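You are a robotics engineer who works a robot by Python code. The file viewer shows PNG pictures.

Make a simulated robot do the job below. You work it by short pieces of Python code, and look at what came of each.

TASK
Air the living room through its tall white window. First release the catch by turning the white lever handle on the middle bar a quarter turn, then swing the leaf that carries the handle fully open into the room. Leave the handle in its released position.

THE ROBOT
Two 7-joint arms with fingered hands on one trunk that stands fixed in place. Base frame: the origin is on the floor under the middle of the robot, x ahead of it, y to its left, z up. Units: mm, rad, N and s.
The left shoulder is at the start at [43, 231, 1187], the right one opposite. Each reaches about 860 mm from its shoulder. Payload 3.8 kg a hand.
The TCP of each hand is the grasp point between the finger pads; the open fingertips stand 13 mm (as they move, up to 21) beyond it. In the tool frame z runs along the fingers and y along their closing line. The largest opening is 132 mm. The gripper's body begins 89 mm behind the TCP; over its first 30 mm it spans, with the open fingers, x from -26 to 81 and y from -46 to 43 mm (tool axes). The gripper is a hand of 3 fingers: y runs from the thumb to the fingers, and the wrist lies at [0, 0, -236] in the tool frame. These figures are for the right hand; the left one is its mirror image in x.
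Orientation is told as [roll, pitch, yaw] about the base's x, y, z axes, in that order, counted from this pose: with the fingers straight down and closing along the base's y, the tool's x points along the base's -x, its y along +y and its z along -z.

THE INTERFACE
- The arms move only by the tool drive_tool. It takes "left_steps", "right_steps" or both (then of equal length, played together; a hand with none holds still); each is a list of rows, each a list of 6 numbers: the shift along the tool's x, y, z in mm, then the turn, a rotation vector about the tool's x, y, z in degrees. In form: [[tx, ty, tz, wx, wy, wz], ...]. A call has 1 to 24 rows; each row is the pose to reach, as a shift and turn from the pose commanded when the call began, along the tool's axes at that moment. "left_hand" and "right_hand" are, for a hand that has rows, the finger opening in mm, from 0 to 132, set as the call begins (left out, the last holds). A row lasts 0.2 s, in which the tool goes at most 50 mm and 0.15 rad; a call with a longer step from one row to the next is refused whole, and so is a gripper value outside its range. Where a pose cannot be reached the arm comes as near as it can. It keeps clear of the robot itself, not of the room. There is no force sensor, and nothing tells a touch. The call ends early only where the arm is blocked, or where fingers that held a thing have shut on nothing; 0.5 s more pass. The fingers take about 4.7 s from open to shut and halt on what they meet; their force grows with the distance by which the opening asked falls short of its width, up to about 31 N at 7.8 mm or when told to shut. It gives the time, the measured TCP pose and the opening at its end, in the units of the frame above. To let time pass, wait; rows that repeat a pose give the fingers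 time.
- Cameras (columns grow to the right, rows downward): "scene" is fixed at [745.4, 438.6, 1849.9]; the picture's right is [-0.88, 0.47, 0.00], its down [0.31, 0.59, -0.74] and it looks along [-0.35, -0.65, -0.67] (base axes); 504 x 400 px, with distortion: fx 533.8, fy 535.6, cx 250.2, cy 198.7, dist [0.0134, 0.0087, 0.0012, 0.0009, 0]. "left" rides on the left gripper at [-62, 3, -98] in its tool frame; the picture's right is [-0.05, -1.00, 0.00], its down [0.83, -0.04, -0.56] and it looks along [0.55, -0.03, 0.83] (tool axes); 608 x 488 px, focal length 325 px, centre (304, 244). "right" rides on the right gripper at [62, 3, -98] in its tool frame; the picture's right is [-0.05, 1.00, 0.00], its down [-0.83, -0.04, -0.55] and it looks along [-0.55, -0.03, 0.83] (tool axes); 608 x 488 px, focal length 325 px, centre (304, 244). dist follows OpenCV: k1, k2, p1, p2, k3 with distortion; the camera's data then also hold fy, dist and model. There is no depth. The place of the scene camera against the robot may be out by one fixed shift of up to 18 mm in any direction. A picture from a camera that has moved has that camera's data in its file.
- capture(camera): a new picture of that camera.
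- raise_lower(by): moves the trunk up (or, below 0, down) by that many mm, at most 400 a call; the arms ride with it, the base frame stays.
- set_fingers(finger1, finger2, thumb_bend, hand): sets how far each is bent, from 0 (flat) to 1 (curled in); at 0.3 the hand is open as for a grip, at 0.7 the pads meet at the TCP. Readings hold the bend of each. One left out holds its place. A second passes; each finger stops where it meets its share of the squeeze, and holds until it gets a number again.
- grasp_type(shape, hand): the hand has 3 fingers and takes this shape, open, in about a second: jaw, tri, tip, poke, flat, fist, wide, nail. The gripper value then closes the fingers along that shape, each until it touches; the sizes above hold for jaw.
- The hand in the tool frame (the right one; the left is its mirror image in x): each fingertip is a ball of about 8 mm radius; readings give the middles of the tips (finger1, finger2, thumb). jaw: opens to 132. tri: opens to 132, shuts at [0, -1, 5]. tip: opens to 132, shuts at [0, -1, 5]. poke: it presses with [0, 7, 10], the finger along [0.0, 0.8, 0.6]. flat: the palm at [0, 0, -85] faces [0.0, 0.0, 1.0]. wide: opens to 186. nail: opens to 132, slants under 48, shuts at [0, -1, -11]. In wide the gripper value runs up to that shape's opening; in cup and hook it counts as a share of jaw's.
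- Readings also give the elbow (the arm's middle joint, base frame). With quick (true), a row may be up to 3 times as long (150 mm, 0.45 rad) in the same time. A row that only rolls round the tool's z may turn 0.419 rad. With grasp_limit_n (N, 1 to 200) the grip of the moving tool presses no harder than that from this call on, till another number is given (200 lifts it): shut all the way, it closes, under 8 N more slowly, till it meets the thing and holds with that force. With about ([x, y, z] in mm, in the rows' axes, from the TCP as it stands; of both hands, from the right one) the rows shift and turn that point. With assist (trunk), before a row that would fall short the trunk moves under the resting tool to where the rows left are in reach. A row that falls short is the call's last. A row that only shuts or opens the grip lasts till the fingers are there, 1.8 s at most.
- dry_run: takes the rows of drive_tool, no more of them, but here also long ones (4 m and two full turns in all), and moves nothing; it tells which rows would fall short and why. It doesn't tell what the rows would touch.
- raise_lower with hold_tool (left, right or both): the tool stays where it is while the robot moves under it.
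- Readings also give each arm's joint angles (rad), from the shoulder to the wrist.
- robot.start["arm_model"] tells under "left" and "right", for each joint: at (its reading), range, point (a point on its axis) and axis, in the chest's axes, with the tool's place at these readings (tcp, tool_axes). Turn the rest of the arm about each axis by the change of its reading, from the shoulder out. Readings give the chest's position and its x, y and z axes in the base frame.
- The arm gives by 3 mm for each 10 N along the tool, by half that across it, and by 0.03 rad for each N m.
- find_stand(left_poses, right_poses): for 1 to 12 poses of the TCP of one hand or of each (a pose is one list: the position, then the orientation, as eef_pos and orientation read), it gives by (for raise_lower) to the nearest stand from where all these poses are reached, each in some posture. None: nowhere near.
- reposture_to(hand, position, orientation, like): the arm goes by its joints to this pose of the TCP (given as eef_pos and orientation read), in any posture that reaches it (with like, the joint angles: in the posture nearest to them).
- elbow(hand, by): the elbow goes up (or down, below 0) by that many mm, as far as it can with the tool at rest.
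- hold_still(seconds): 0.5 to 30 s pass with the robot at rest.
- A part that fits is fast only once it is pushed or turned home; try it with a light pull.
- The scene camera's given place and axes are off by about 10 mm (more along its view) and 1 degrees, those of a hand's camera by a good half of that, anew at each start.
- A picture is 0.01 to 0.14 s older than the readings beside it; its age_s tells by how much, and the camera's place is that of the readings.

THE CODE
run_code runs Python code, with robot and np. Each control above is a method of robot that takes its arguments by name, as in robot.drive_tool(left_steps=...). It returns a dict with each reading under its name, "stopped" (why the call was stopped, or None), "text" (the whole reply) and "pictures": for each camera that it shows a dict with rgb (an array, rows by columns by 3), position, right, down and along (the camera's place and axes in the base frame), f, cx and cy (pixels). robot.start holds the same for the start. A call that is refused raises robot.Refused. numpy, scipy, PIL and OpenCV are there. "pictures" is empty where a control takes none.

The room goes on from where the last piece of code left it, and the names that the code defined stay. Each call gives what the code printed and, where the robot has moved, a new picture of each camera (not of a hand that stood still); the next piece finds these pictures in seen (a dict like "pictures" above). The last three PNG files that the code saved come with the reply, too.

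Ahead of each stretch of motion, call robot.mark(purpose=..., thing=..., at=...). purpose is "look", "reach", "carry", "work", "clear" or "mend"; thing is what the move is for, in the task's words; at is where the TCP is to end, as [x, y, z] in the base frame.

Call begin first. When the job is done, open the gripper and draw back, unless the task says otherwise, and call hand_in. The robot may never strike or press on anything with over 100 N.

Request:
begin()

```text
The code runs in /workdir/runs/start0.
clock: 0.0
left_eef_pos: [304.2, 18.6, 1356.5]
left_orientation: [0.0, -0.002, 0.002]
left_gripper_width: 131.9
left_shape: jaw
left_bend: [0.3, 0.3, 0.3]
left_fingertips: [[-12.1, 74.0, 4.6], [12.7, 73.7, 4.8], [0.6, -74.7, 4.3]]
left_joint angles: [2.7, 0.785, -1.321, 1.316, -0.696, 2.011, -0.197]
left_elbow: [235.0, 271.4, 1446.8]
right_eef_pos: [328.5, -351.5, 1365.9]
right_orientation: [-0.002, -0.001, 0.001]
right_gripper_width: 131.9
right_shape: jaw
right_bend: [0.3, 0.3, 0.3]
right_fingertips: [[12.6, 74.5, 4.6], [-12.4, 73.7, 4.9], [0.2, -75.2, 4.1]]
right_joint angles: [2.897, 0.176, 1.798, 1.368, 0.639, 2.011, 0.468]
right_elbow: [194.1, -126.9, 1453.2]
trunk travel left (down, up): [-453.0, 28.0]
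chest position: [6.4, -0.8, 1159.0]
chest axes: [[0.9686, 0.0, -0.2485], [0.0, 1.0, 0.0], [0.2485, 0.0, 0.9686]]
at 0 s; pictures: scene, right, left
```

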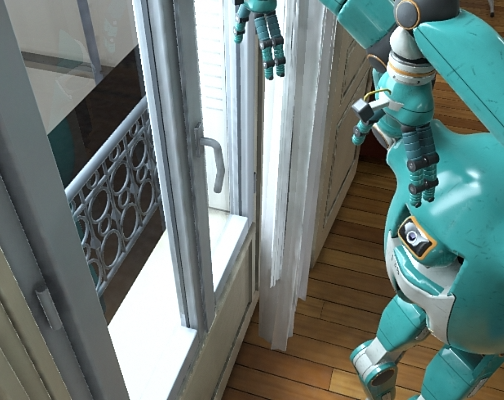

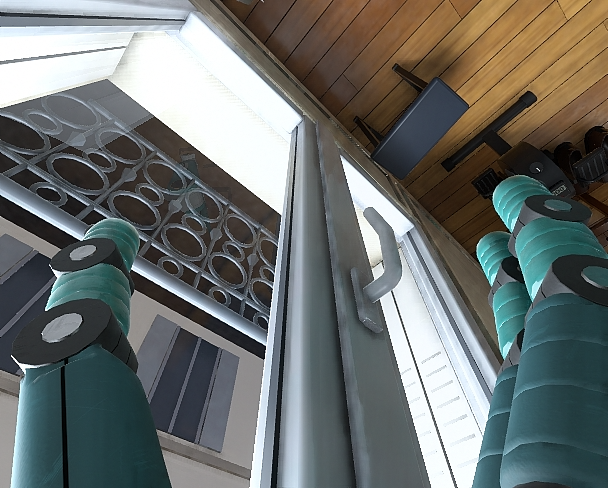

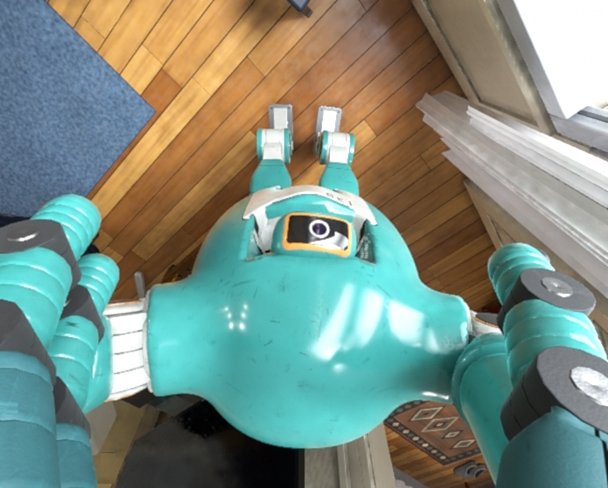

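```python
from PIL import Image
import json
S=robot.start
print(S.keys())
for k,v in S['pictures'].items():
    print(k,{a:b for a,b in v.items() if a!='rgb'})
    Image.fromarray(v['rgb']).resize((v['rgb'].shape[1]*2+v['rgb'].shape[1]//2,v['rgb'].shape[0]*2+v['rgb'].shape[0]//2),Image.LANCZOS).save(f's0_{k}.png')
print(S['arm_model'])
print(S['text'])
```

```text
dict_keys(['stopped', 'text', 'clock', 'left_eef_pos', 'left_orientation', 'left_gripper_width', 'left_shape', 'left_bend', 'left_fingertips', 'left_joint angles', 'left_elbow', 'right_eef_pos', 'right_orientation', 'right_gripper_width', 'right_shape', 'right_bend', 'right_fingertips', 'right_joint angles', 'right_elbow', 'trunk travel left (down, up)', 'chest position', 'chest axes', 'pictures', 'arm_model'])
scene {'position': array([ 745.4,  438.6, 1849.9]), 'right': array([-0.8841,  0.4673,  0.    ]), 'down': array([ 0.3144,  0.5948, -0.7399]), 'along': array([-0.3458, -0.6541, -0.6728]), 'f': 533.8, 'cx': 250.2, 'cy': 198.7, 'fy': 535.6, 'dist': array([0.0134, 0.0087, 0.0012, 0.0009, 0.    ]), 'model': 'radial', 'age_s': 0.029}
right {'position': array([ 267.5, -347.9, 1465.4]), 'right': array([ 0.0508,  0.9987, -0.0015]), 'down': array([ 0.8306, -0.0414,  0.5553]), 'along': array([ 0.5545, -0.0294, -0.8316]), 'f': 325.1, 'cx': 304.0, 'cy': 244.0, 'age_s': 0.016}
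left {'position': array([ 366.4,   21.6, 1454.3]), 'right': array([ 0.0507, -0.9987,  0.0012]), 'down': array([-0.832 , -0.0416,  0.5532]), 'along': array([-0.5525, -0.0291, -0.8331]), 'f': 325.1, 'cx': 304.0, 'cy': 244.0, 'age_s': 0.043}
{'left': {'at': [2.70072, 0.78487, -1.32069, 1.3165, -0.69586, 2.00992, -0.1967], 'range': [[-1.15192, 2.96706], [-0.40143, 2.56563], [-2.56563, 2.56563], [0.03491, 2.51327], [-2.86234, 2.86234], [-2.00713, 2.00713], [-3.00197, 3.00197]], 'point': [[20.0, 173.9, 0.0], [28.7, 231.4, 37.1], [65.2, 251.6, 124.4], [149.5, 270.0, 335.0], [166.7, 198.7, 402.6], [179.8, 19.2, 495.1], [193.5, 19.2, 441.8]], 'axis': [[0.0, -0.9553, -0.2955], [-0.9044, -0.1261, 0.4076], [-0.3775, -0.2088, -0.9022], [0.9255, -0.1179, -0.36], [-0.0647, 0.8871, -0.457], [0.9496, 0.1955, 0.2451], [-0.2501, 0.0013, 0.9682]], 'slides': [False, False, False, False, False, False, False], 'tcp': [238.9, 18.9, 266.2], 'tool_axes': [[-0.9682, -0.0001, -0.2501], [0.0002, 1.0, -0.0013], [0.2501, -0.0013, -0.9682]]}, 'right': {'at': [2.89707, 0.17698, 1.79804, 1.36851, 0.63897, 2.00992, 0.46792], 'range': [[-1.15192, 2.96706], [-0.40143, 2.56563], [-2.56563, 2.56563], [0.03491, 2.51327], [-2.86234, 2.86234], [-2.00713, 2.00713], [-3.00197, 3.00197]], 'point': [[20.0, -173.9, 0.0], [24.9, -231.0, 38.4], [48.2, -192.2, 123.9], [109.7, -128.3, 333.5], [142.9, -188.0, 406.1], [201.7, -351.2, 510.3], [215.4, -351.3, 457.0]], 'axis': [[0.0, -0.9553, 0.2955], [0.9702, -0.0716, -0.2313], [0.2403, 0.4018, 0.8836], [0.9386, 0.1359, -0.3171], [0.2907, -0.8064, 0.515], [0.8642, 0.4523, 0.2205], [0.2482, -0.0019, -0.9687]], 'slides': [False, False, False, False, False, False, False], 'tcp': [260.4, -351.7, 281.3], 'tool_axes': [[-0.9687, -0.0014, -0.2482], [-0.0009, 1.0, -0.0023], [0.2482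, -0.0019, -0.9687]]}}
clock: 0.0
left_eef_pos: [304.2, 18.6, 1356.5]
left_orientation: [0.0, -0.002, 0.002]
left_gripper_width: 131.9
left_shape: jaw
left_bend: [0.3, 0.3, 0.3]
left_fingertips: [[-12.1, 74.0, 4.6], [12.7, 73.7, 4.8], [0.6, -74.7, 4.3]]
left_joint angles: [2.7, 0.785, -1.321, 1.316, -0.696, 2.011, -0.197]
left_elbow: [235.0, 271.4, 1446.8]
right_eef_pos: [328.5, -351.5, 1365.9]
right_orientation: [-0.002, -0.001, 0.001]
right_gripper_width: 131.9
right_shape: jaw
right_bend: [0.3, 0.3, 0.3]
right_fingertips: [[12.6, 74.5, 4.6], [-12.4, 73.7, 4.9], [0.2, -75.2, 4.1]]
right_joint angles: [2.897, 0.176, 1.798, 1.368, 0.639, 2.011, 0.468]
right_elbow: [194.1, -126.9, 1453.2]
trunk travel left (down, up): [-453.0, 28.0]
chest position: [6.4, -0.8, 1159.0]
chest axes: [[0.9686, 0.0, -0.2485], [0.0, 1.0, 0.0], [0.2485, 0.0, 0.9686]]
at 0 s; pictures: s0_scene.png, s0_right.png, s0_left.png
```

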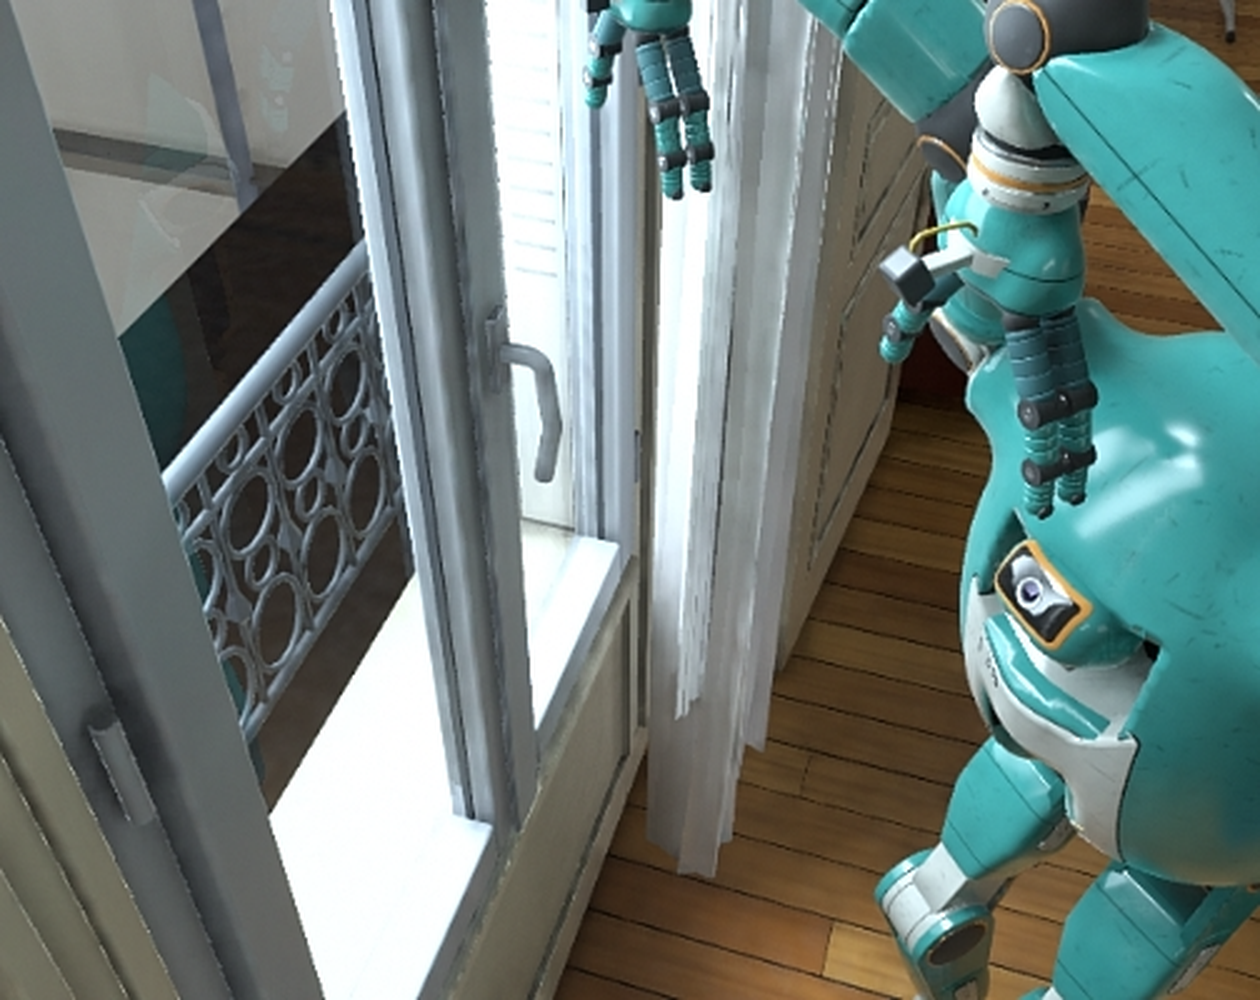

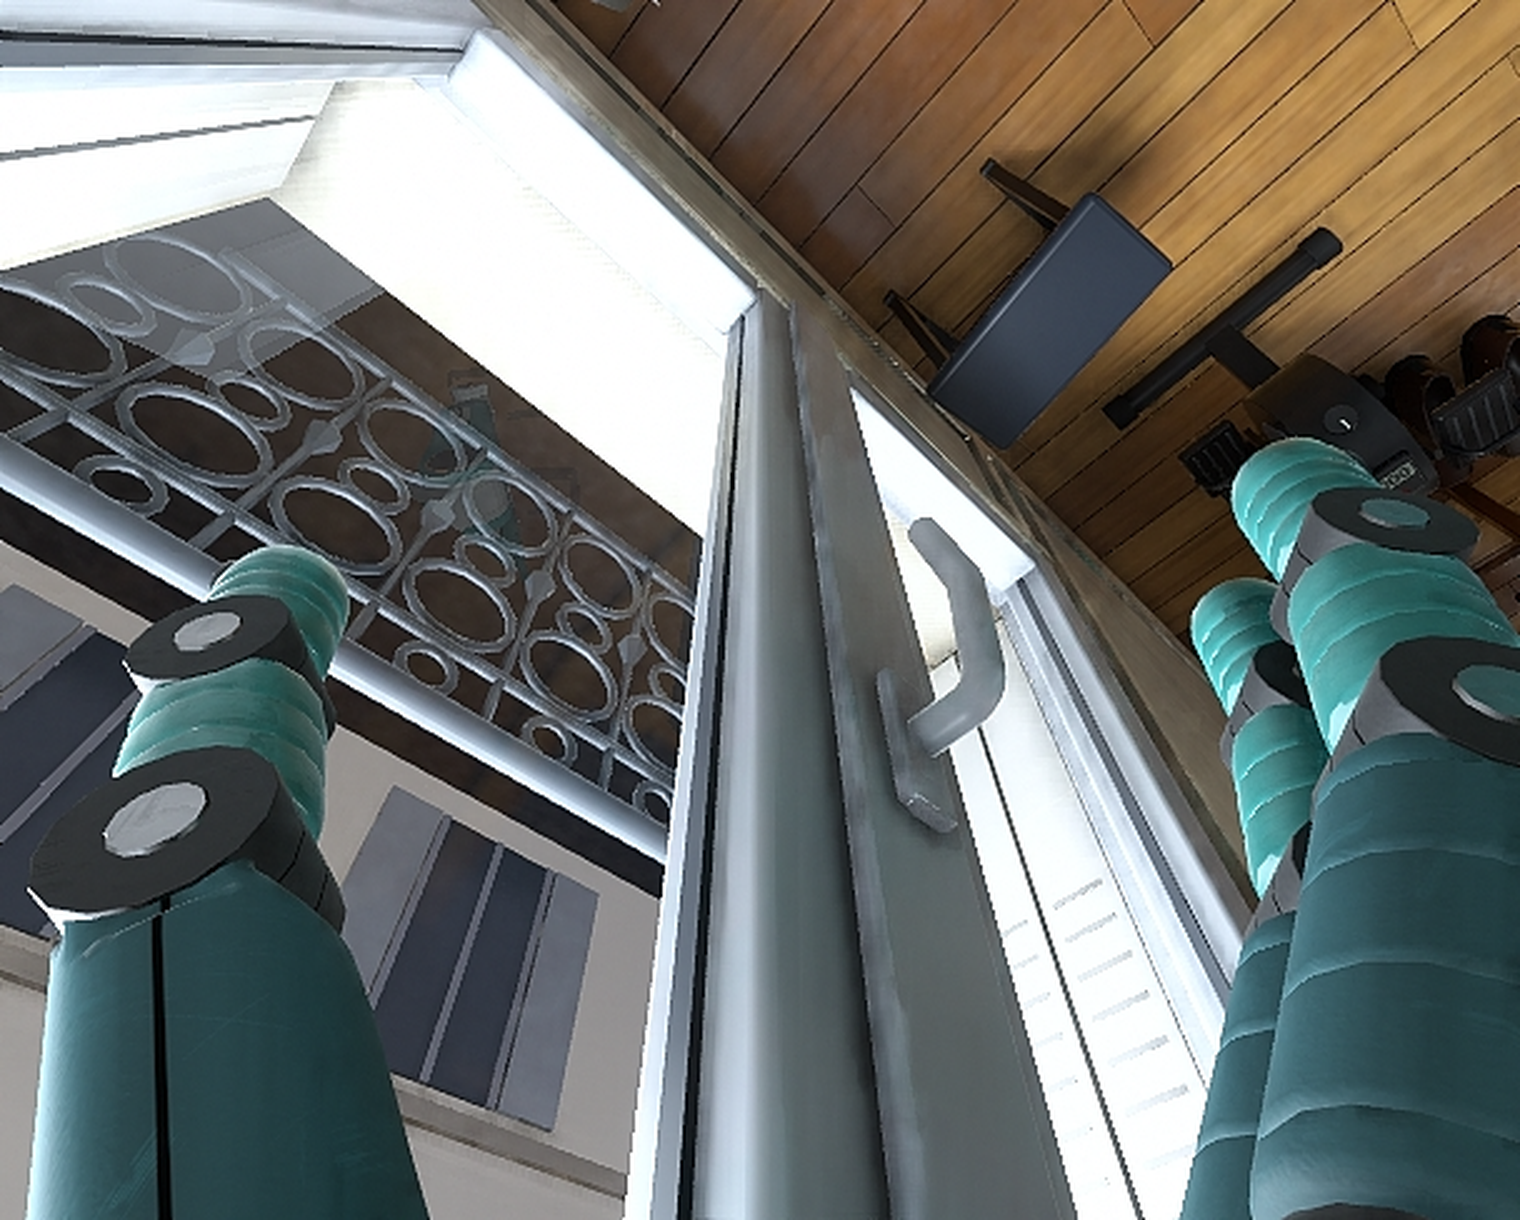

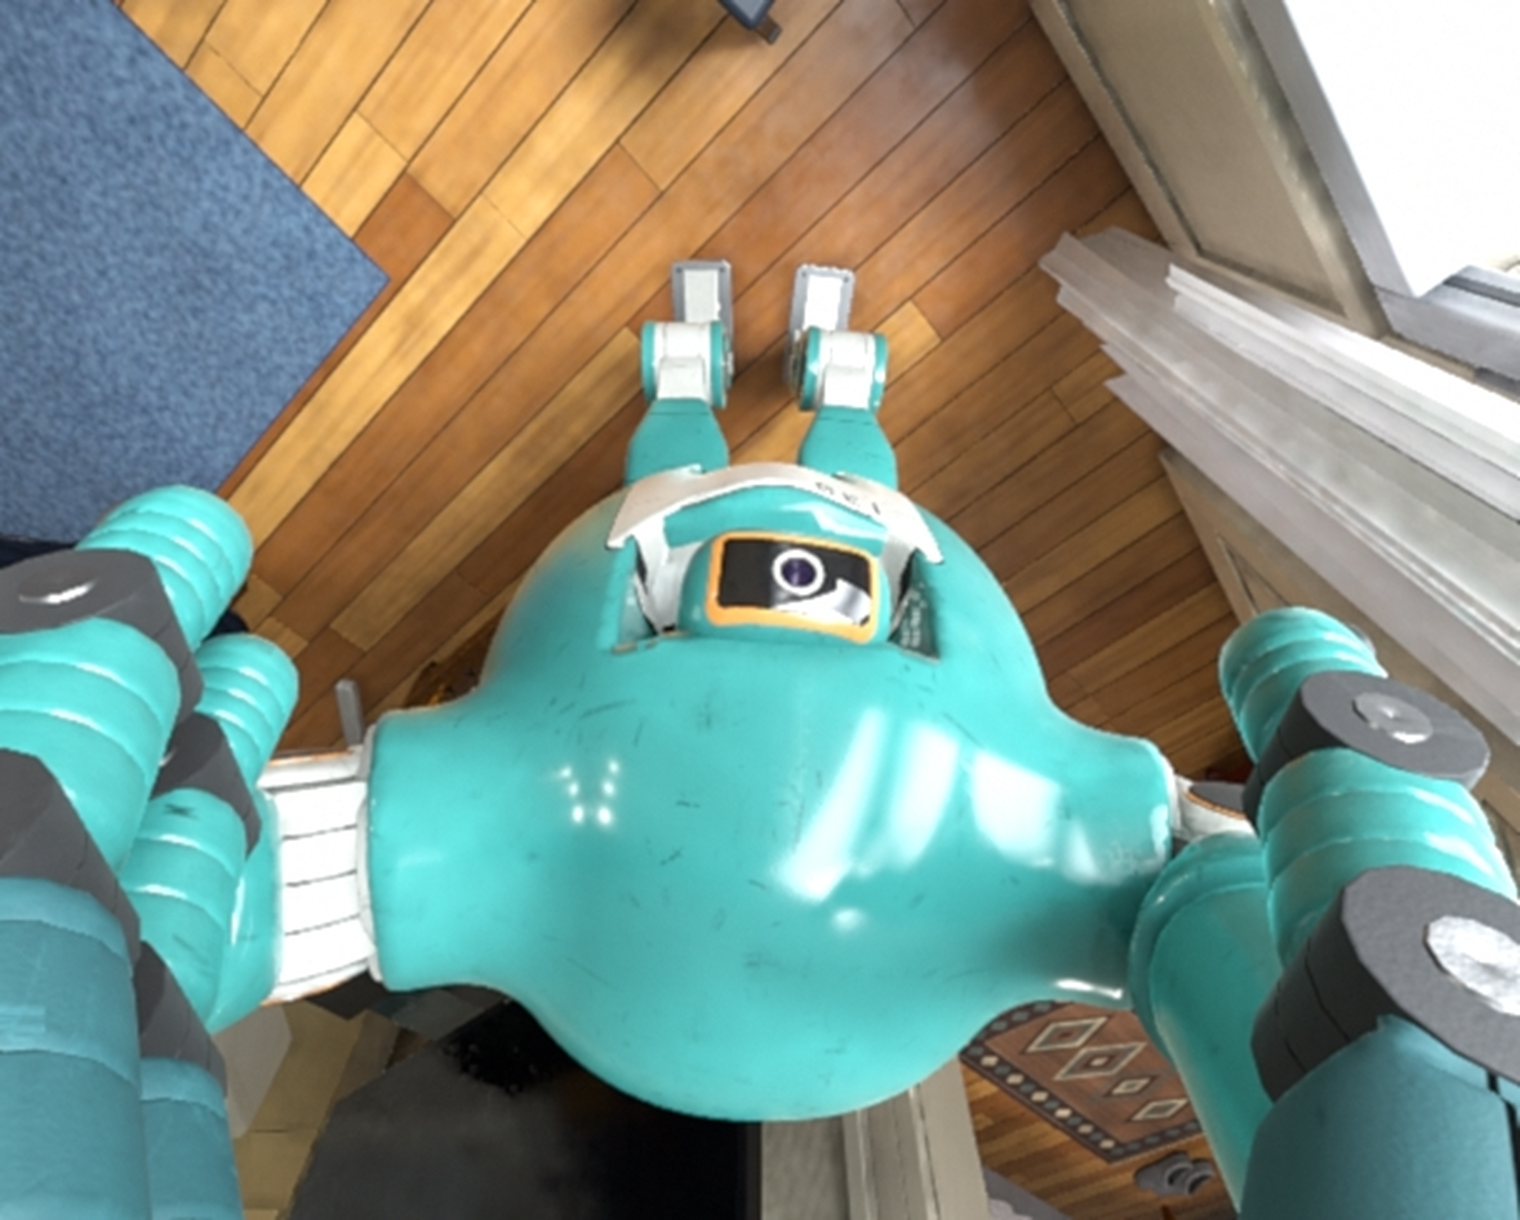

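```python
import cv2
from scipy.spatial.transform import Rotation as R
np.set_printoptions(precision=3,suppress=True,linewidth=150)
def ray(c,u,v):
    fy=c.get('fy',c['f'])
    if 'dist' in c:
        K=np.array([[c['f'],0,c['cx']],[0,fy,c['cy']],[0,0,1]])
        x,y=cv2.undistortPoints(np.array([[[u,v]]],float),K,np.array(c['dist']))[0,0]
    else: x,y=(u-c['cx'])/c['f'],(v-c['cy'])/fy
    d=x*np.array(c['right'])+y*np.array(c['down'])+np.array(c['along'])
    return np.array(c['position'],float),d/np.linalg.norm(d)
def proj(c,p):
    q=np.array(p,float)-c['position']; x,y,z=q@c['right'],q@c['down'],q@c['along']
    x/=z;y/=z
    if 'dist' in c:
        k1,k2,p1,p2,k3=c['dist'];r2=x*x+y*y;s=1+k1*r2+k2*r2*r2
        x,y=x*s+2*p1*x*y+p2*(r2+2*x*x),y*s+p1*(r2+2*y*y)+2*p2*x*y
    return np.array([c['cx']+c['f']*x,c['cy']+c.get('fy',c['f'])*y])
def tri(*rays):
    A=np.zeros((3,3));b=np.zeros(3)
    for o,d in rays:
        M=np.eye(3)-np.outer(d,d);A+=M;b+=M@o
    p=np.linalg.solve(A,b)
    return p,[round(float(np.linalg.norm(np.cross(p-o,d))),1) for o,d in rays]
def onz(r,z): o,d=r; return o+d*(z-o[2])/d[2]
def crop(c,box,s,name,grid=10):
    from PIL import ImageDraw
    im=Image.fromarray(c['rgb']).crop(box).resize(((box[2]-box[0])*s,(box[3]-box[1])*s),Image.BICUBIC)
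    d=ImageDraw.Draw(im)
    if grid:
        for x in range((box[0]//grid+1)*grid,box[2],grid):
            X=(x-box[0]+.5)*s; d.line([(X,0),(X,8)],fill='red'); d.text((X+2,8),str(x),fill='red')
        for y in range((box[1]//grid+1)*grid,box[3],grid):
            Y=(y-box[1]+.5)*s; d.line([(0,Y),(8,Y)],fill='red'); d.text((10,Y-5),str(y),fill='red')
    im.save(name)
P0=S['pictures']
crop(P0['scene'],(160,100,280,230),8,'a.png')
crop(P0['right'],(320,190,440,350),7,'b.png')
crop(P0['scene'],(150,150,330,400),5,'c.png')
sc,rc,lc=P0['scene'],P0['right'],P0['left']
def T(a,b): return tri(ray(sc,a[0]/2.5-.5,a[1]/2.5-.5),ray(rc,b[0]/2.5-.5,b[1]/2.5-.5))
print('neck',T((503,353),(922,738)))
print('tip',T((543,476),(922,530)))
print('bend',T((540,360),(985,690)))
print('sill corner far',T((618,543),(490,28)))
print('sill corner near',T((537,735),(757,290)))
print('sill corner left leaf',T((490,826),(851,372)))
```

```text
neck (array([ 452.594, -306.202, 1268.792]), [1.9, 1.9])
tip (array([ 435.225, -288.217, 1156.912]), [0.4, 0.4])
bend (array([ 432.462, -287.237, 1268.616]), [0.8, 0.8])
sill corner far (array([ 237.879, -535.317,  780.995]), [3.6, 3.6])
sill corner near (array([ 425.137, -361.649,  739.831]), [2.0, 2.0])
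sill corner left leaf (array([ 506.266, -283.688,  733.566]), [7.7, 7.7])
at 0 s; pictures: a.png, b.png, c.png
```

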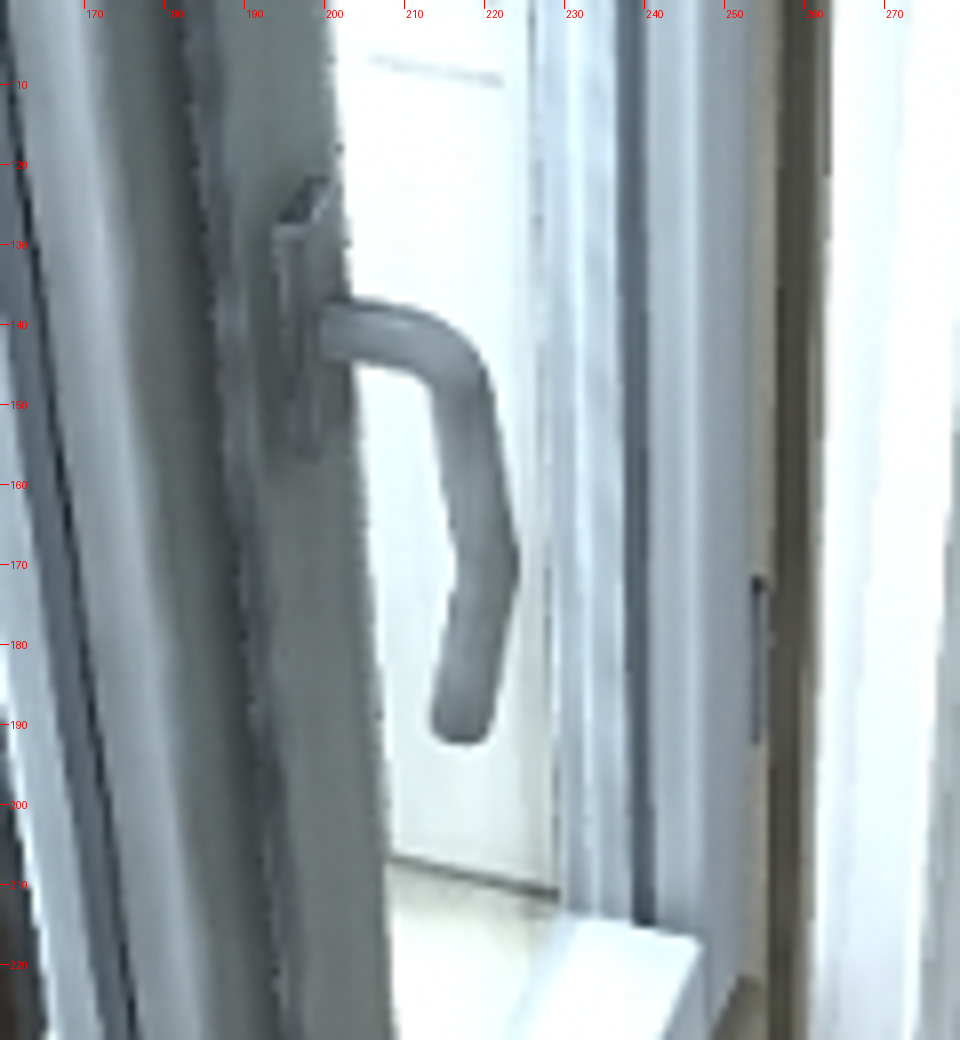

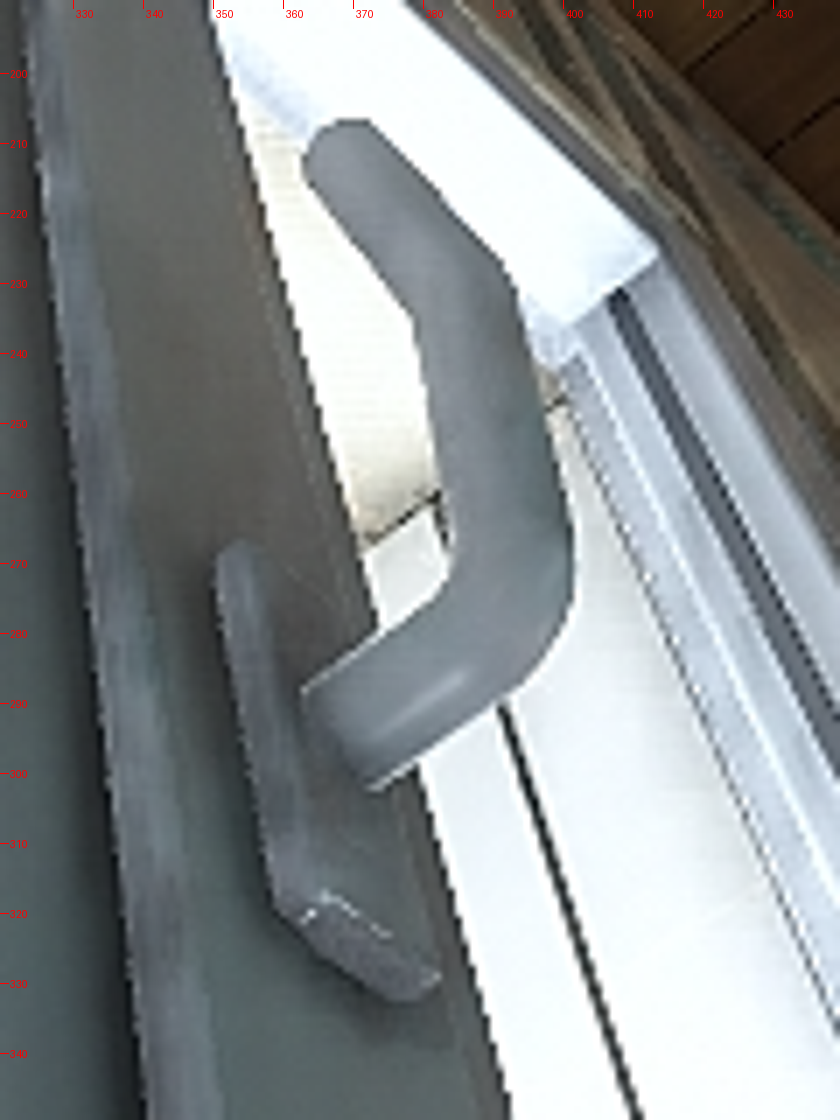

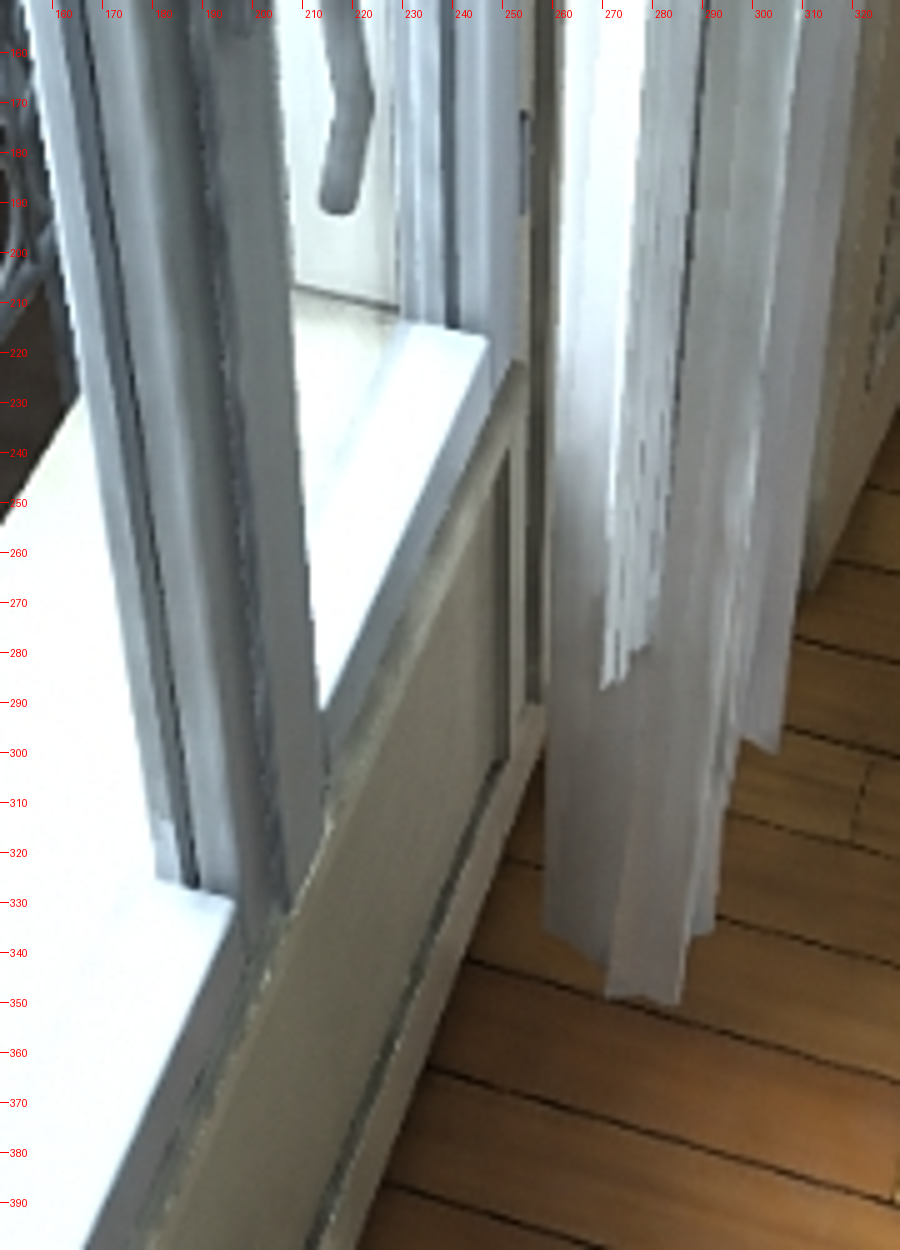

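```python
def hdir(c,a,b,s=2.5):
    _,d1=ray(c,a[0]/s-.5,a[1]/s-.5);_,d2=ray(c,b[0]/s-.5,b[1]/s-.5)
    nn=np.cross(d1,d2);d=np.cross(nn,[0,0,1]);return round(np.degrees(np.arctan2(d[1],d[0]))%180,2)
print('scene sill',hdir(sc,(618,543),(415,1000)),'skirting',hdir(sc,(645,775),(548,1000)),'rail',hdir(sc,(363,242),(165,475)))
print('scene boards',hdir(sc,(602,852),(910,905)),hdir(sc,(565,962),(760,1000)))
print('right sill',hdir(rc,(490,28),(1035,565)),'outer',hdir(rc,(272,198),(700,538)),'rail',hdir(rc,(0,492),(660,868)),'skirt',hdir(rc,(555,0),(1180,640)))
print('right boards',hdir(rc,(797,250),(1060,0)),hdir(rc,(710,160),(865,0)))
print('left skirt',hdir(lc,(1030,10),(1165,240)),'sill',hdir(lc,(1283,0),(1417,295)),'boards',hdir(lc,(290,655),(915,25)),hdir(lc,(245,135),(335,0)))
# fingertips check
def Rof(o):
    return R.from_euler('xyz',o).as_matrix()@np.diag([-1,1,-1.])
for h in ['left','right']:
    M=Rof(S[h+'_orientation'])
    for f in S[h+'_fingertips']:
        p=np.array(S[h+'_eef_pos'])+M@np.array(f)
        print(h,p,(proj(sc,p)+.5)*2.5,(proj(P0[h],p)+.5)*2.5)
crop(sc,(0,200,140,400),6,'a.png')
crop(rc,(270,80,420,250),6,'b.png')
crop(rc,(380,170,520,400),5,'c.png')
```

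```text
scene sill 45.09 skirting 41.89 rail 45.12
scene boards 141.12 140.53
right sill 43.85 outer 44.0 rail 44.43 skirt 44.27
right boards 129.11 128.36
left skirt 45.28 sill 45.62 boards 134.72 134.61
left [ 316.161   92.624 1351.924] [1037.22  550.54] [222.233 480.965]
left [ 291.362   92.274 1351.675] [1072.721  535.324] [276.393 628.943]
left [ 303.758  -56.101 1352.199] [889.056 390.937] [1256.517  603.705]
right [ 315.83  -277.022 1361.138] [690.862 216.078] [1296.649  460.343]
right [ 340.831 -277.798 1360.865] [659.411 224.562] [1239.666  610.981]
right [ 328.379 -426.708 1361.95 ] [580.988 130.83 ] [258.983 587.176]
at 0 s; pictures: a.png, b.png, c.png
```

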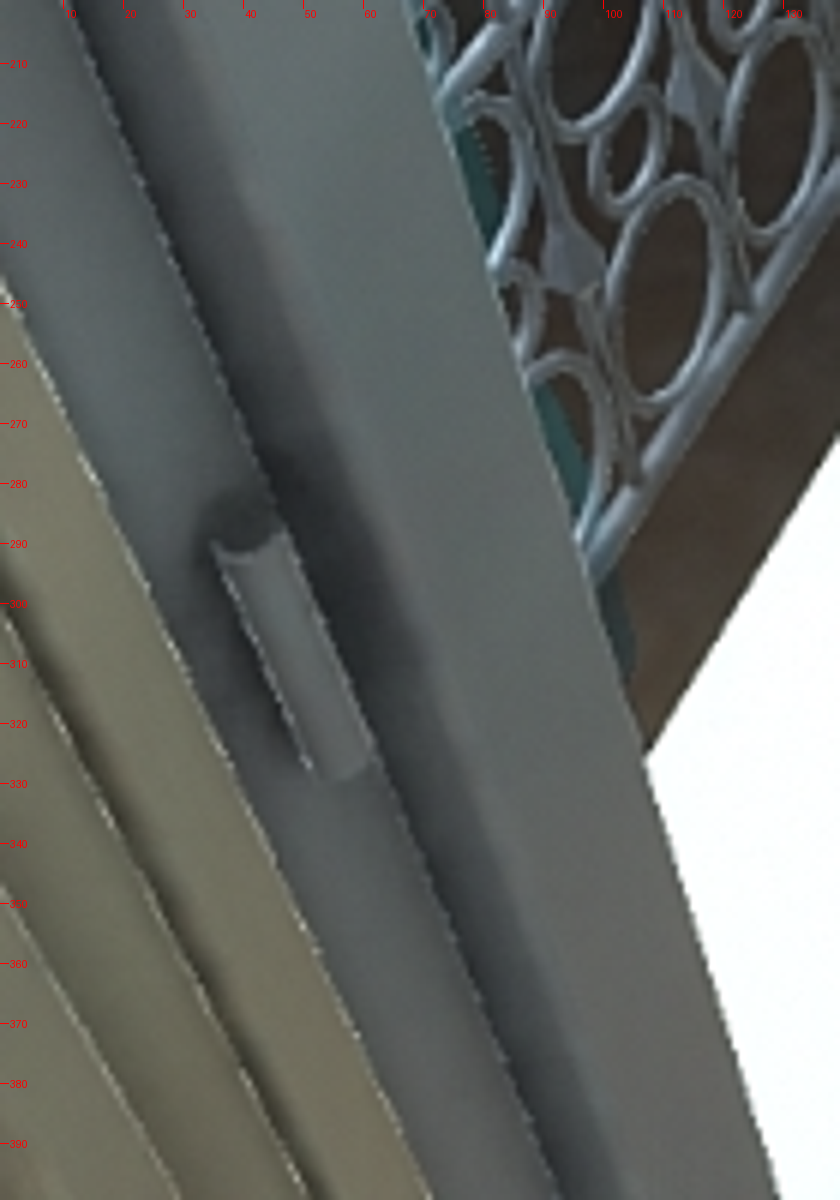

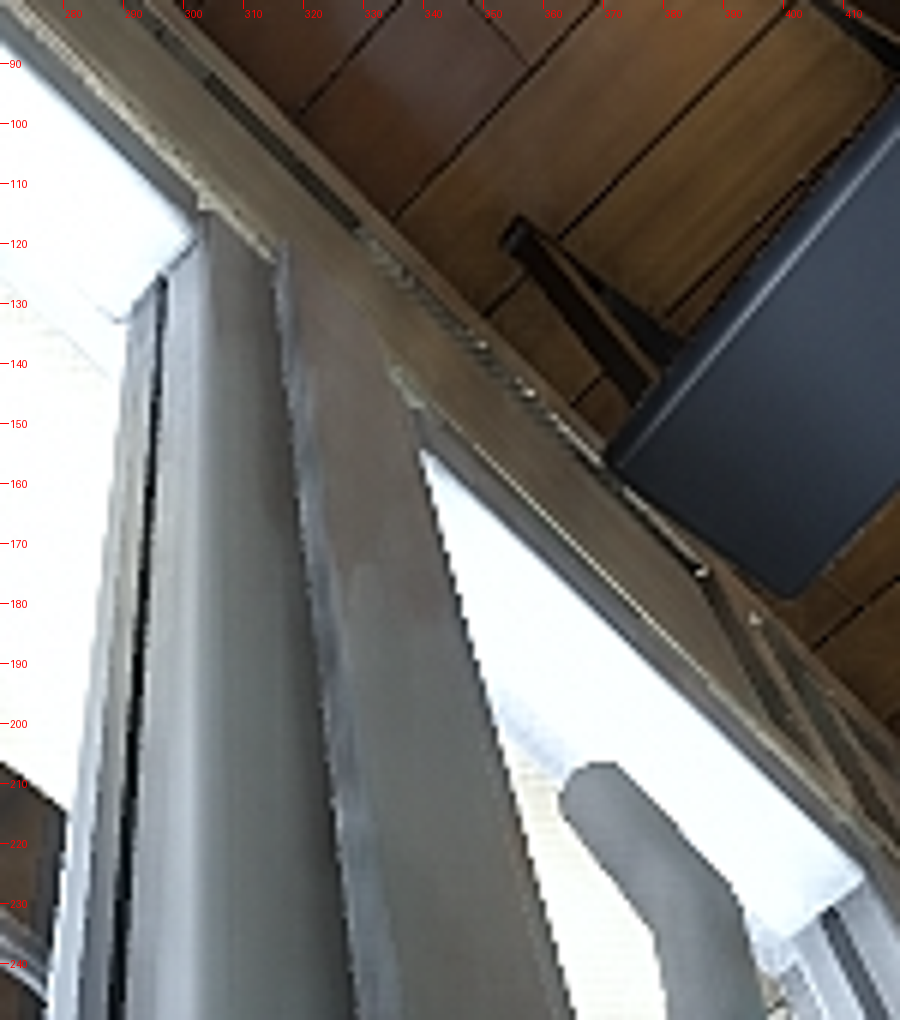

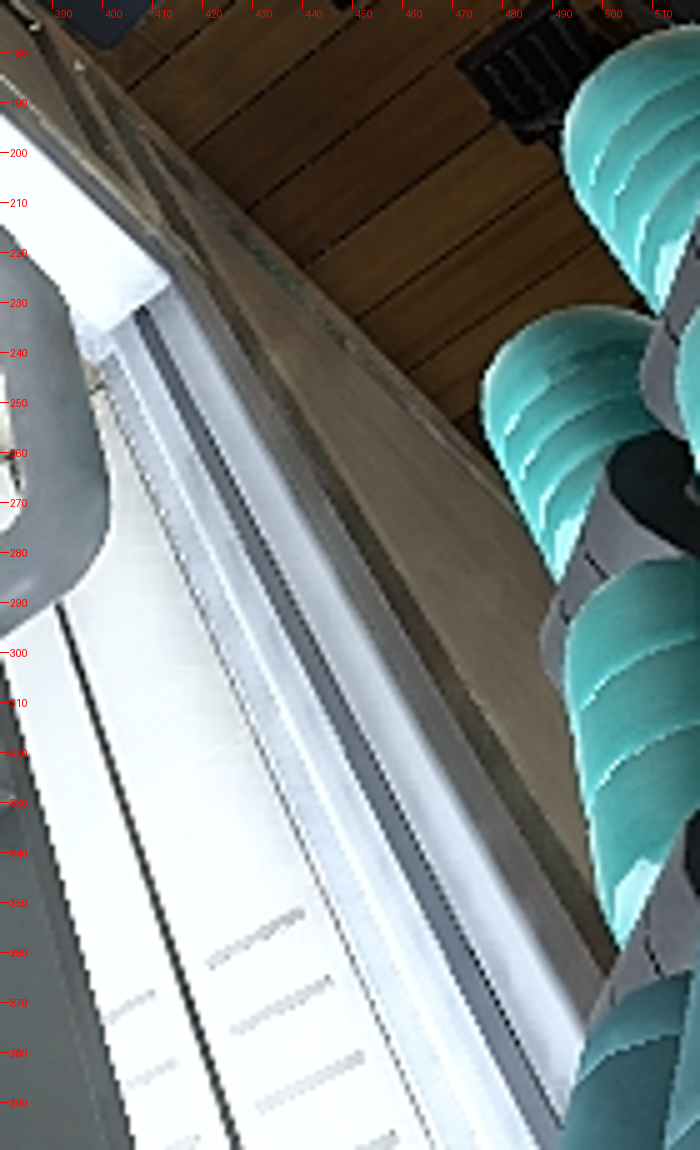

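```python
crop(sc,(220,10,300,90),11,'a.png')
crop(sc,(340,115,450,220),9,'b.png')
crop(lc,(470,40,608,180),7,'c.png')
```

```text
at 0 s; pictures: a.png, b.png, c.png
```

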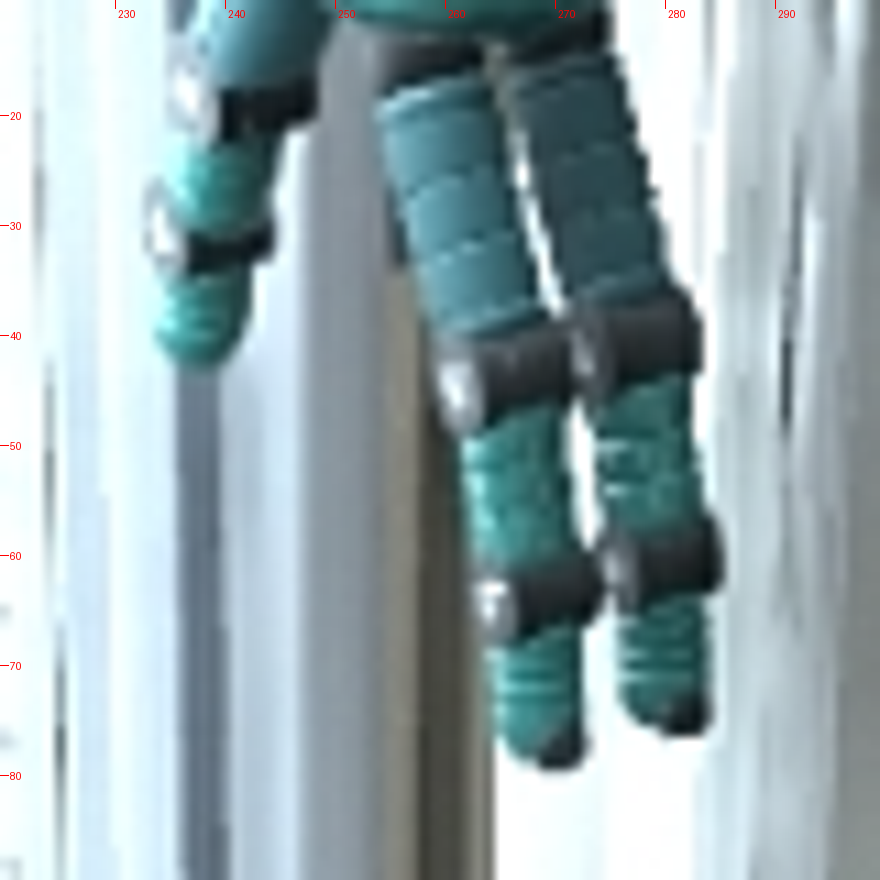

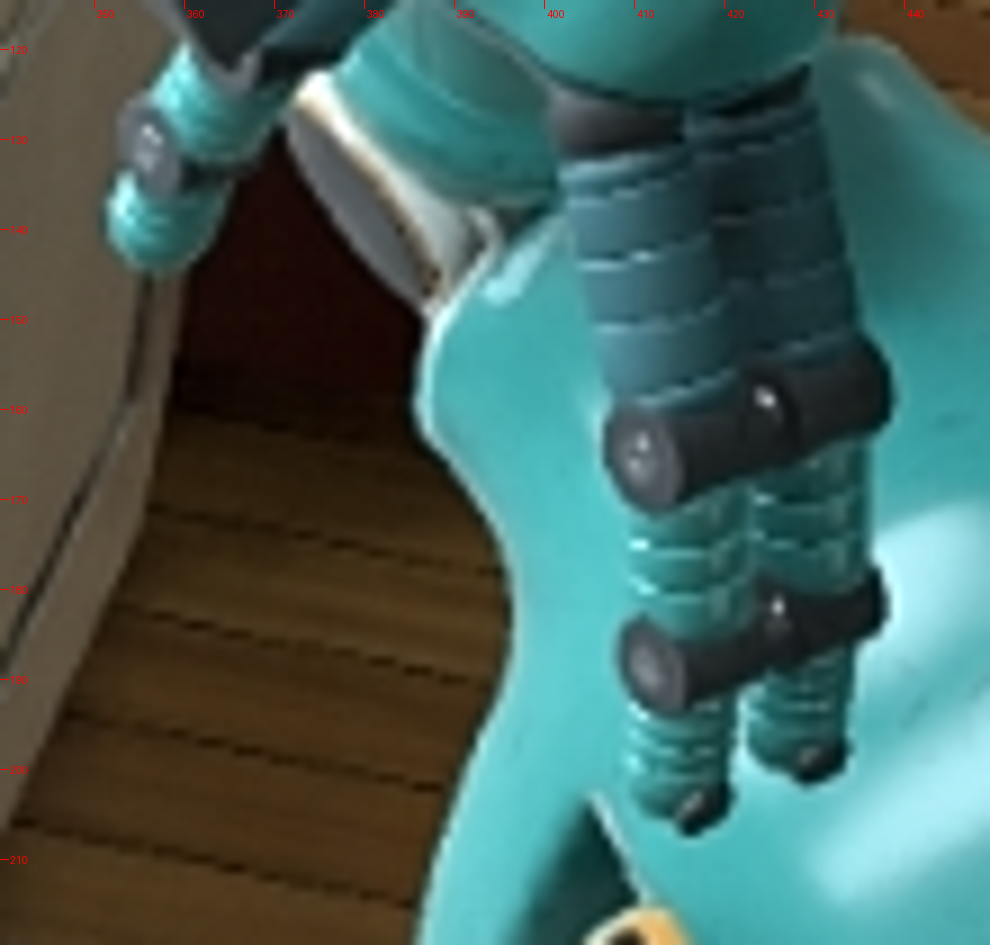

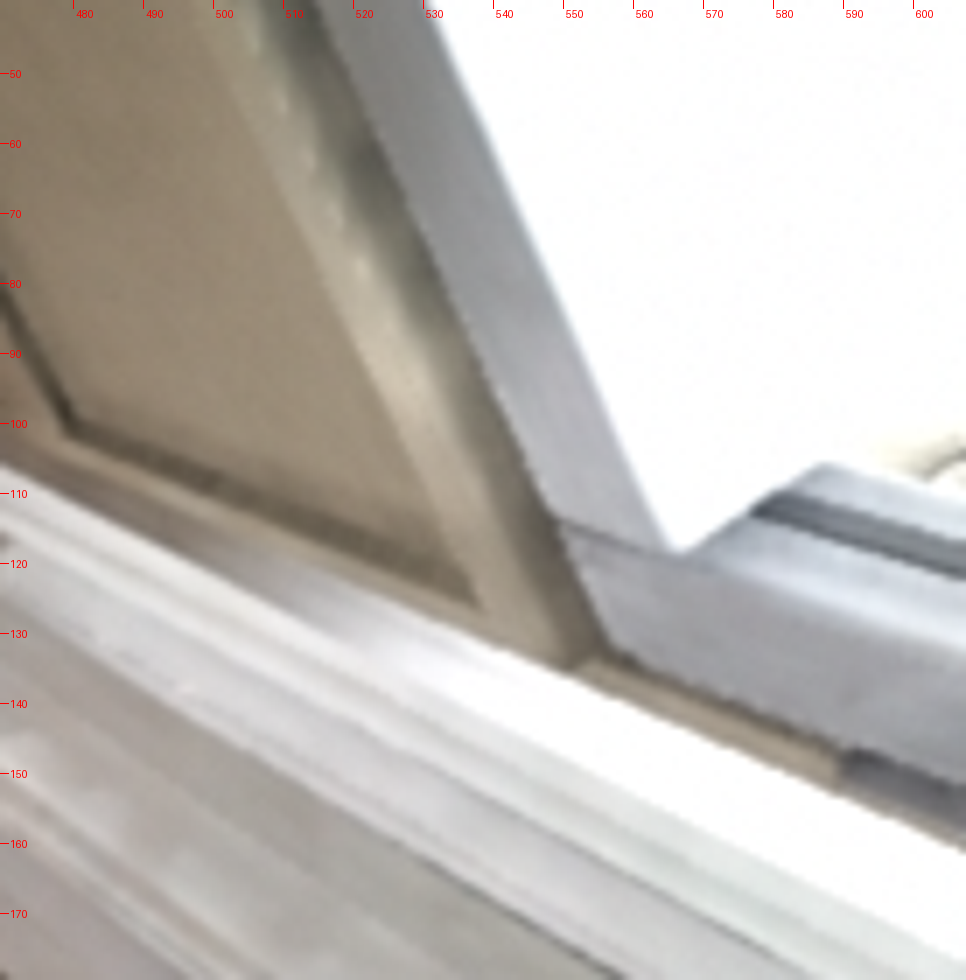

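```python
from scipy.optimize import least_squares
def segs(c,minlen=50):
    g=cv2.cvtColor(c['rgb'],cv2.COLOR_RGB2GRAY)
    L=cv2.createLineSegmentDetector().detect(g)[0].reshape(-1,4)
    return [l for l in L if np.hypot(l[2]-l[0],l[3]-l[1])>minlen]
def adj(c,p):
    # correction in the camera's own axes
    A=np.array([c['right'],c['down'],c['along']]).T
    U,_,Vt=np.linalg.svd(A);A=U@Vt
    B=A@R.from_rotvec(p[3:6]).as_matrix()
    d=dict(c);d['position']=np.array(c['position'])+A@p[:3];d['right'],d['down'],d['along']=B.T;return d
def segn(c,l):
    nn=np.cross(ray(c,l[0],l[1])[1],ray(c,l[2],l[3])[1]);return nn/np.linalg.norm(nn)
tw=np.array([np.cos(np.radians(45)),np.sin(np.radians(45)),0])
LS={}
for k in P0:
    c=P0[k];im=c['rgb'].copy();LS[k]=[]
    for l in segs(c):
        nn=segn(c,l)
        if abs(nn[2])<0.035: LS[k].append((l,'v'));col=(255,0,0)
        elif abs(nn@tw)<0.03: LS[k].append((l,'t'));col=(0,255,0)
        else: continue
        cv2.line(im,(int(l[0]),int(l[1])),(int(l[2]),int(l[3])),col,1)
    Image.fromarray(im).resize((im.shape[1]*2,im.shape[0]*2)).save(f'l_{k}.png')
tipsW=[np.array(S[h+'_eef_pos'])+Rof(S[h+'_orientation'])@np.array(f) for h in ['left','right'] for f in S[h+'_fingertips']]
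tipsPx=[(414.8,200.3),(428.2,195.2),(357,139),(280,72),(268.7,75.2),(237.8,39)]
corr={'neck':{'scene':(199.8,140.5),'right':(367.8,295.3)},
      'tip':{'scene':(217,189.5),'right':(368,211.8)},
      'knee':{'scene':(220.2,170),'right':(384.8,231.3)},
      'farcorner':{'scene':(247.2,217),'right':(196,10.5),'left':(565.5,119.5)},
      'platetopL':{'scene':(197,128),'right':(382,329)},
      'platetopR':{'scene':(200.8,122.2),'right':(366,317.2)}}
def res(x):
    C={k:adj(P0[k],x[6*i:6*i+6]) for i,k in enumerate(['scene','right','left'])}
    a=x[18];t=np.array([np.cos(a),np.sin(a),0]);r=[]
    r+=list(x[0:3]/12)+list(x[3:6]/0.015)+list(x[6:9]/4)+list(x[9:12]/0.009)+list(x[12:15]/4)+list(x[15:18]/0.009)
    for k in C:
        for l,ty in LS[k]:
            nn=segn(C[k],l);ln=np.hypot(l[2]-l[0],l[3]-l[1])
            r.append((nn[2] if ty=='v' else nn@t)/(0.5/ln))
    for p,q in zip(tipsW,tipsPx): r+=list((proj(C['scene'],p)-q)/1.0)
    for j,(nm,o) in enumerate(corr.items()):
        for k,q in o.items(): r+=list((proj(C[k],x[19+3*j:22+3*j])-q)/1.0)
    return np.array(r)
x0=np.r_[np.zeros(18),np.radians(45),np.concatenate([tri(*[ray(P0[k],*q) for k,q in o.items()])[0] for o in corr.values()])]
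sol=least_squares(res,x0,loss='soft_l1',x_scale='jac')
x=sol.x
print(x[:18].reshape(3,6),np.degrees(x[18]))
for j,nm in enumerate(corr): print(nm,x[19+3*j:22+3*j])
print(res(x))
CAL={k:x[6*i:6*i+6].copy() for i,k in enumerate(['scene','right','left'])}
C0={k:adj(P0[k],CAL[k]) for k in CAL}
for h in ['left','right']:
    for f in S[h+'_fingertips']:
        p=np.array(S[h+'_eef_pos'])+Rof(S[h+'_orientation'])@np.array(f);print(h,(proj(C0[h],p)+.5)*2.5)
```

```text
[[ -9.597  14.413 -26.144  -0.017   0.002  -0.006]
 [ -0.473  -1.086  -1.19   -0.006   0.007  -0.005]
 [  1.051  -3.463  -2.048   0.003  -0.009  -0.005]] 44.774881831110356
neck [ 473.074 -298.53  1246.681]
tip [ 451.53  -280.216 1128.396]
knee [ 445.183 -272.587 1182.879]
farcorner [ 236.202 -550.829  707.081]
platetopL [ 479.045 -292.044 1281.3  ]
platetopR [ 465.1   -306.142 1280.672]
[-0.8    1.201 -2.179 -1.104  0.109 -0.423 -0.118 -0.272 -0.297 -0.705  0.803 -0.535  0.263 -0.866 -0.512  0.379 -0.959 -0.578  1.322 -0.003  0.052
 -0.148  1.441  1.045  0.218 -0.957 -0.18  -0.796 -3.861 -0.315  0.076 -0.655 -1.513 -0.165  1.626  0.643 -0.907  0.868 -0.977  0.125 -1.124  0.544
  0.744  0.758  1.074 -0.137  0.373 -0.585 -0.418  0.062  1.07   0.259 -0.05  -0.906 -1.25  -0.282 -1.712  0.495 -0.567  2.923  0.249 -0.276  1.657
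  0.135 -0.97  -1.29  -0.156  0.764 -0.02  -0.114  0.228  0.069 -0.286  0.017  0.011 -0.328 -0.13  -0.214 -1.034 -0.824 -0.698 -0.542 -0.447  0.479
  0.022  0.467 -0.008 -0.438  0.044 -0.882 -0.182  0.086  0.871 -0.502  0.209  0.385  1.4    0.933 -0.016 -0.603  0.454  0.677  0.122  0.888 -0.562
  0.222  0.195 -0.178  0.789 -0.189 -0.079  0.156  0.255 -0.631  0.184 -0.038  0.459 -0.108 -0.054 -0.132  0.989  0.044  0.493  0.255  2.499 -0.611
  0.775  0.162  0.853  0.129 -2.953 -0.203  0.033  2.651 -2.917 -3.17  -1.56  -0.172  1.975  5.454 -1.405  0.058  0.53  -1.458  0.035  0.28  -0.429
  1.026 -0.866 -0.127 -0.263  0.775 -0.133  0.151 -1.081 -1.496 -1.028 -1.223 -0.436 -0.689 -0.947 -1.71   0.494  0.076 -0.317  0.307  0.024 -0.243
  0.588  0.711  0.435 -0.129 -0.536 -0.124 -0.608 -0.549 -0.042 -0.025  0.014 -0.019 -0.426 -0.144  0.139 -0.197 -0.064 -0.025  0.021 -0.029  1.117
  0.121 -0.163  0.034  0.14  -0.382  0.081  0.055 -0.026  0.036  0.168  0.113 -0.052  0.071]
left [235.165 508.854]
left [286.598 650.916]
left [1250.933  631.914]
right [1287.274  467.686]
right [1230.26   615.049]
right [258.887 586.926]
at 0 s; pictures: l_scene.png, l_right.png, l_left.png
```

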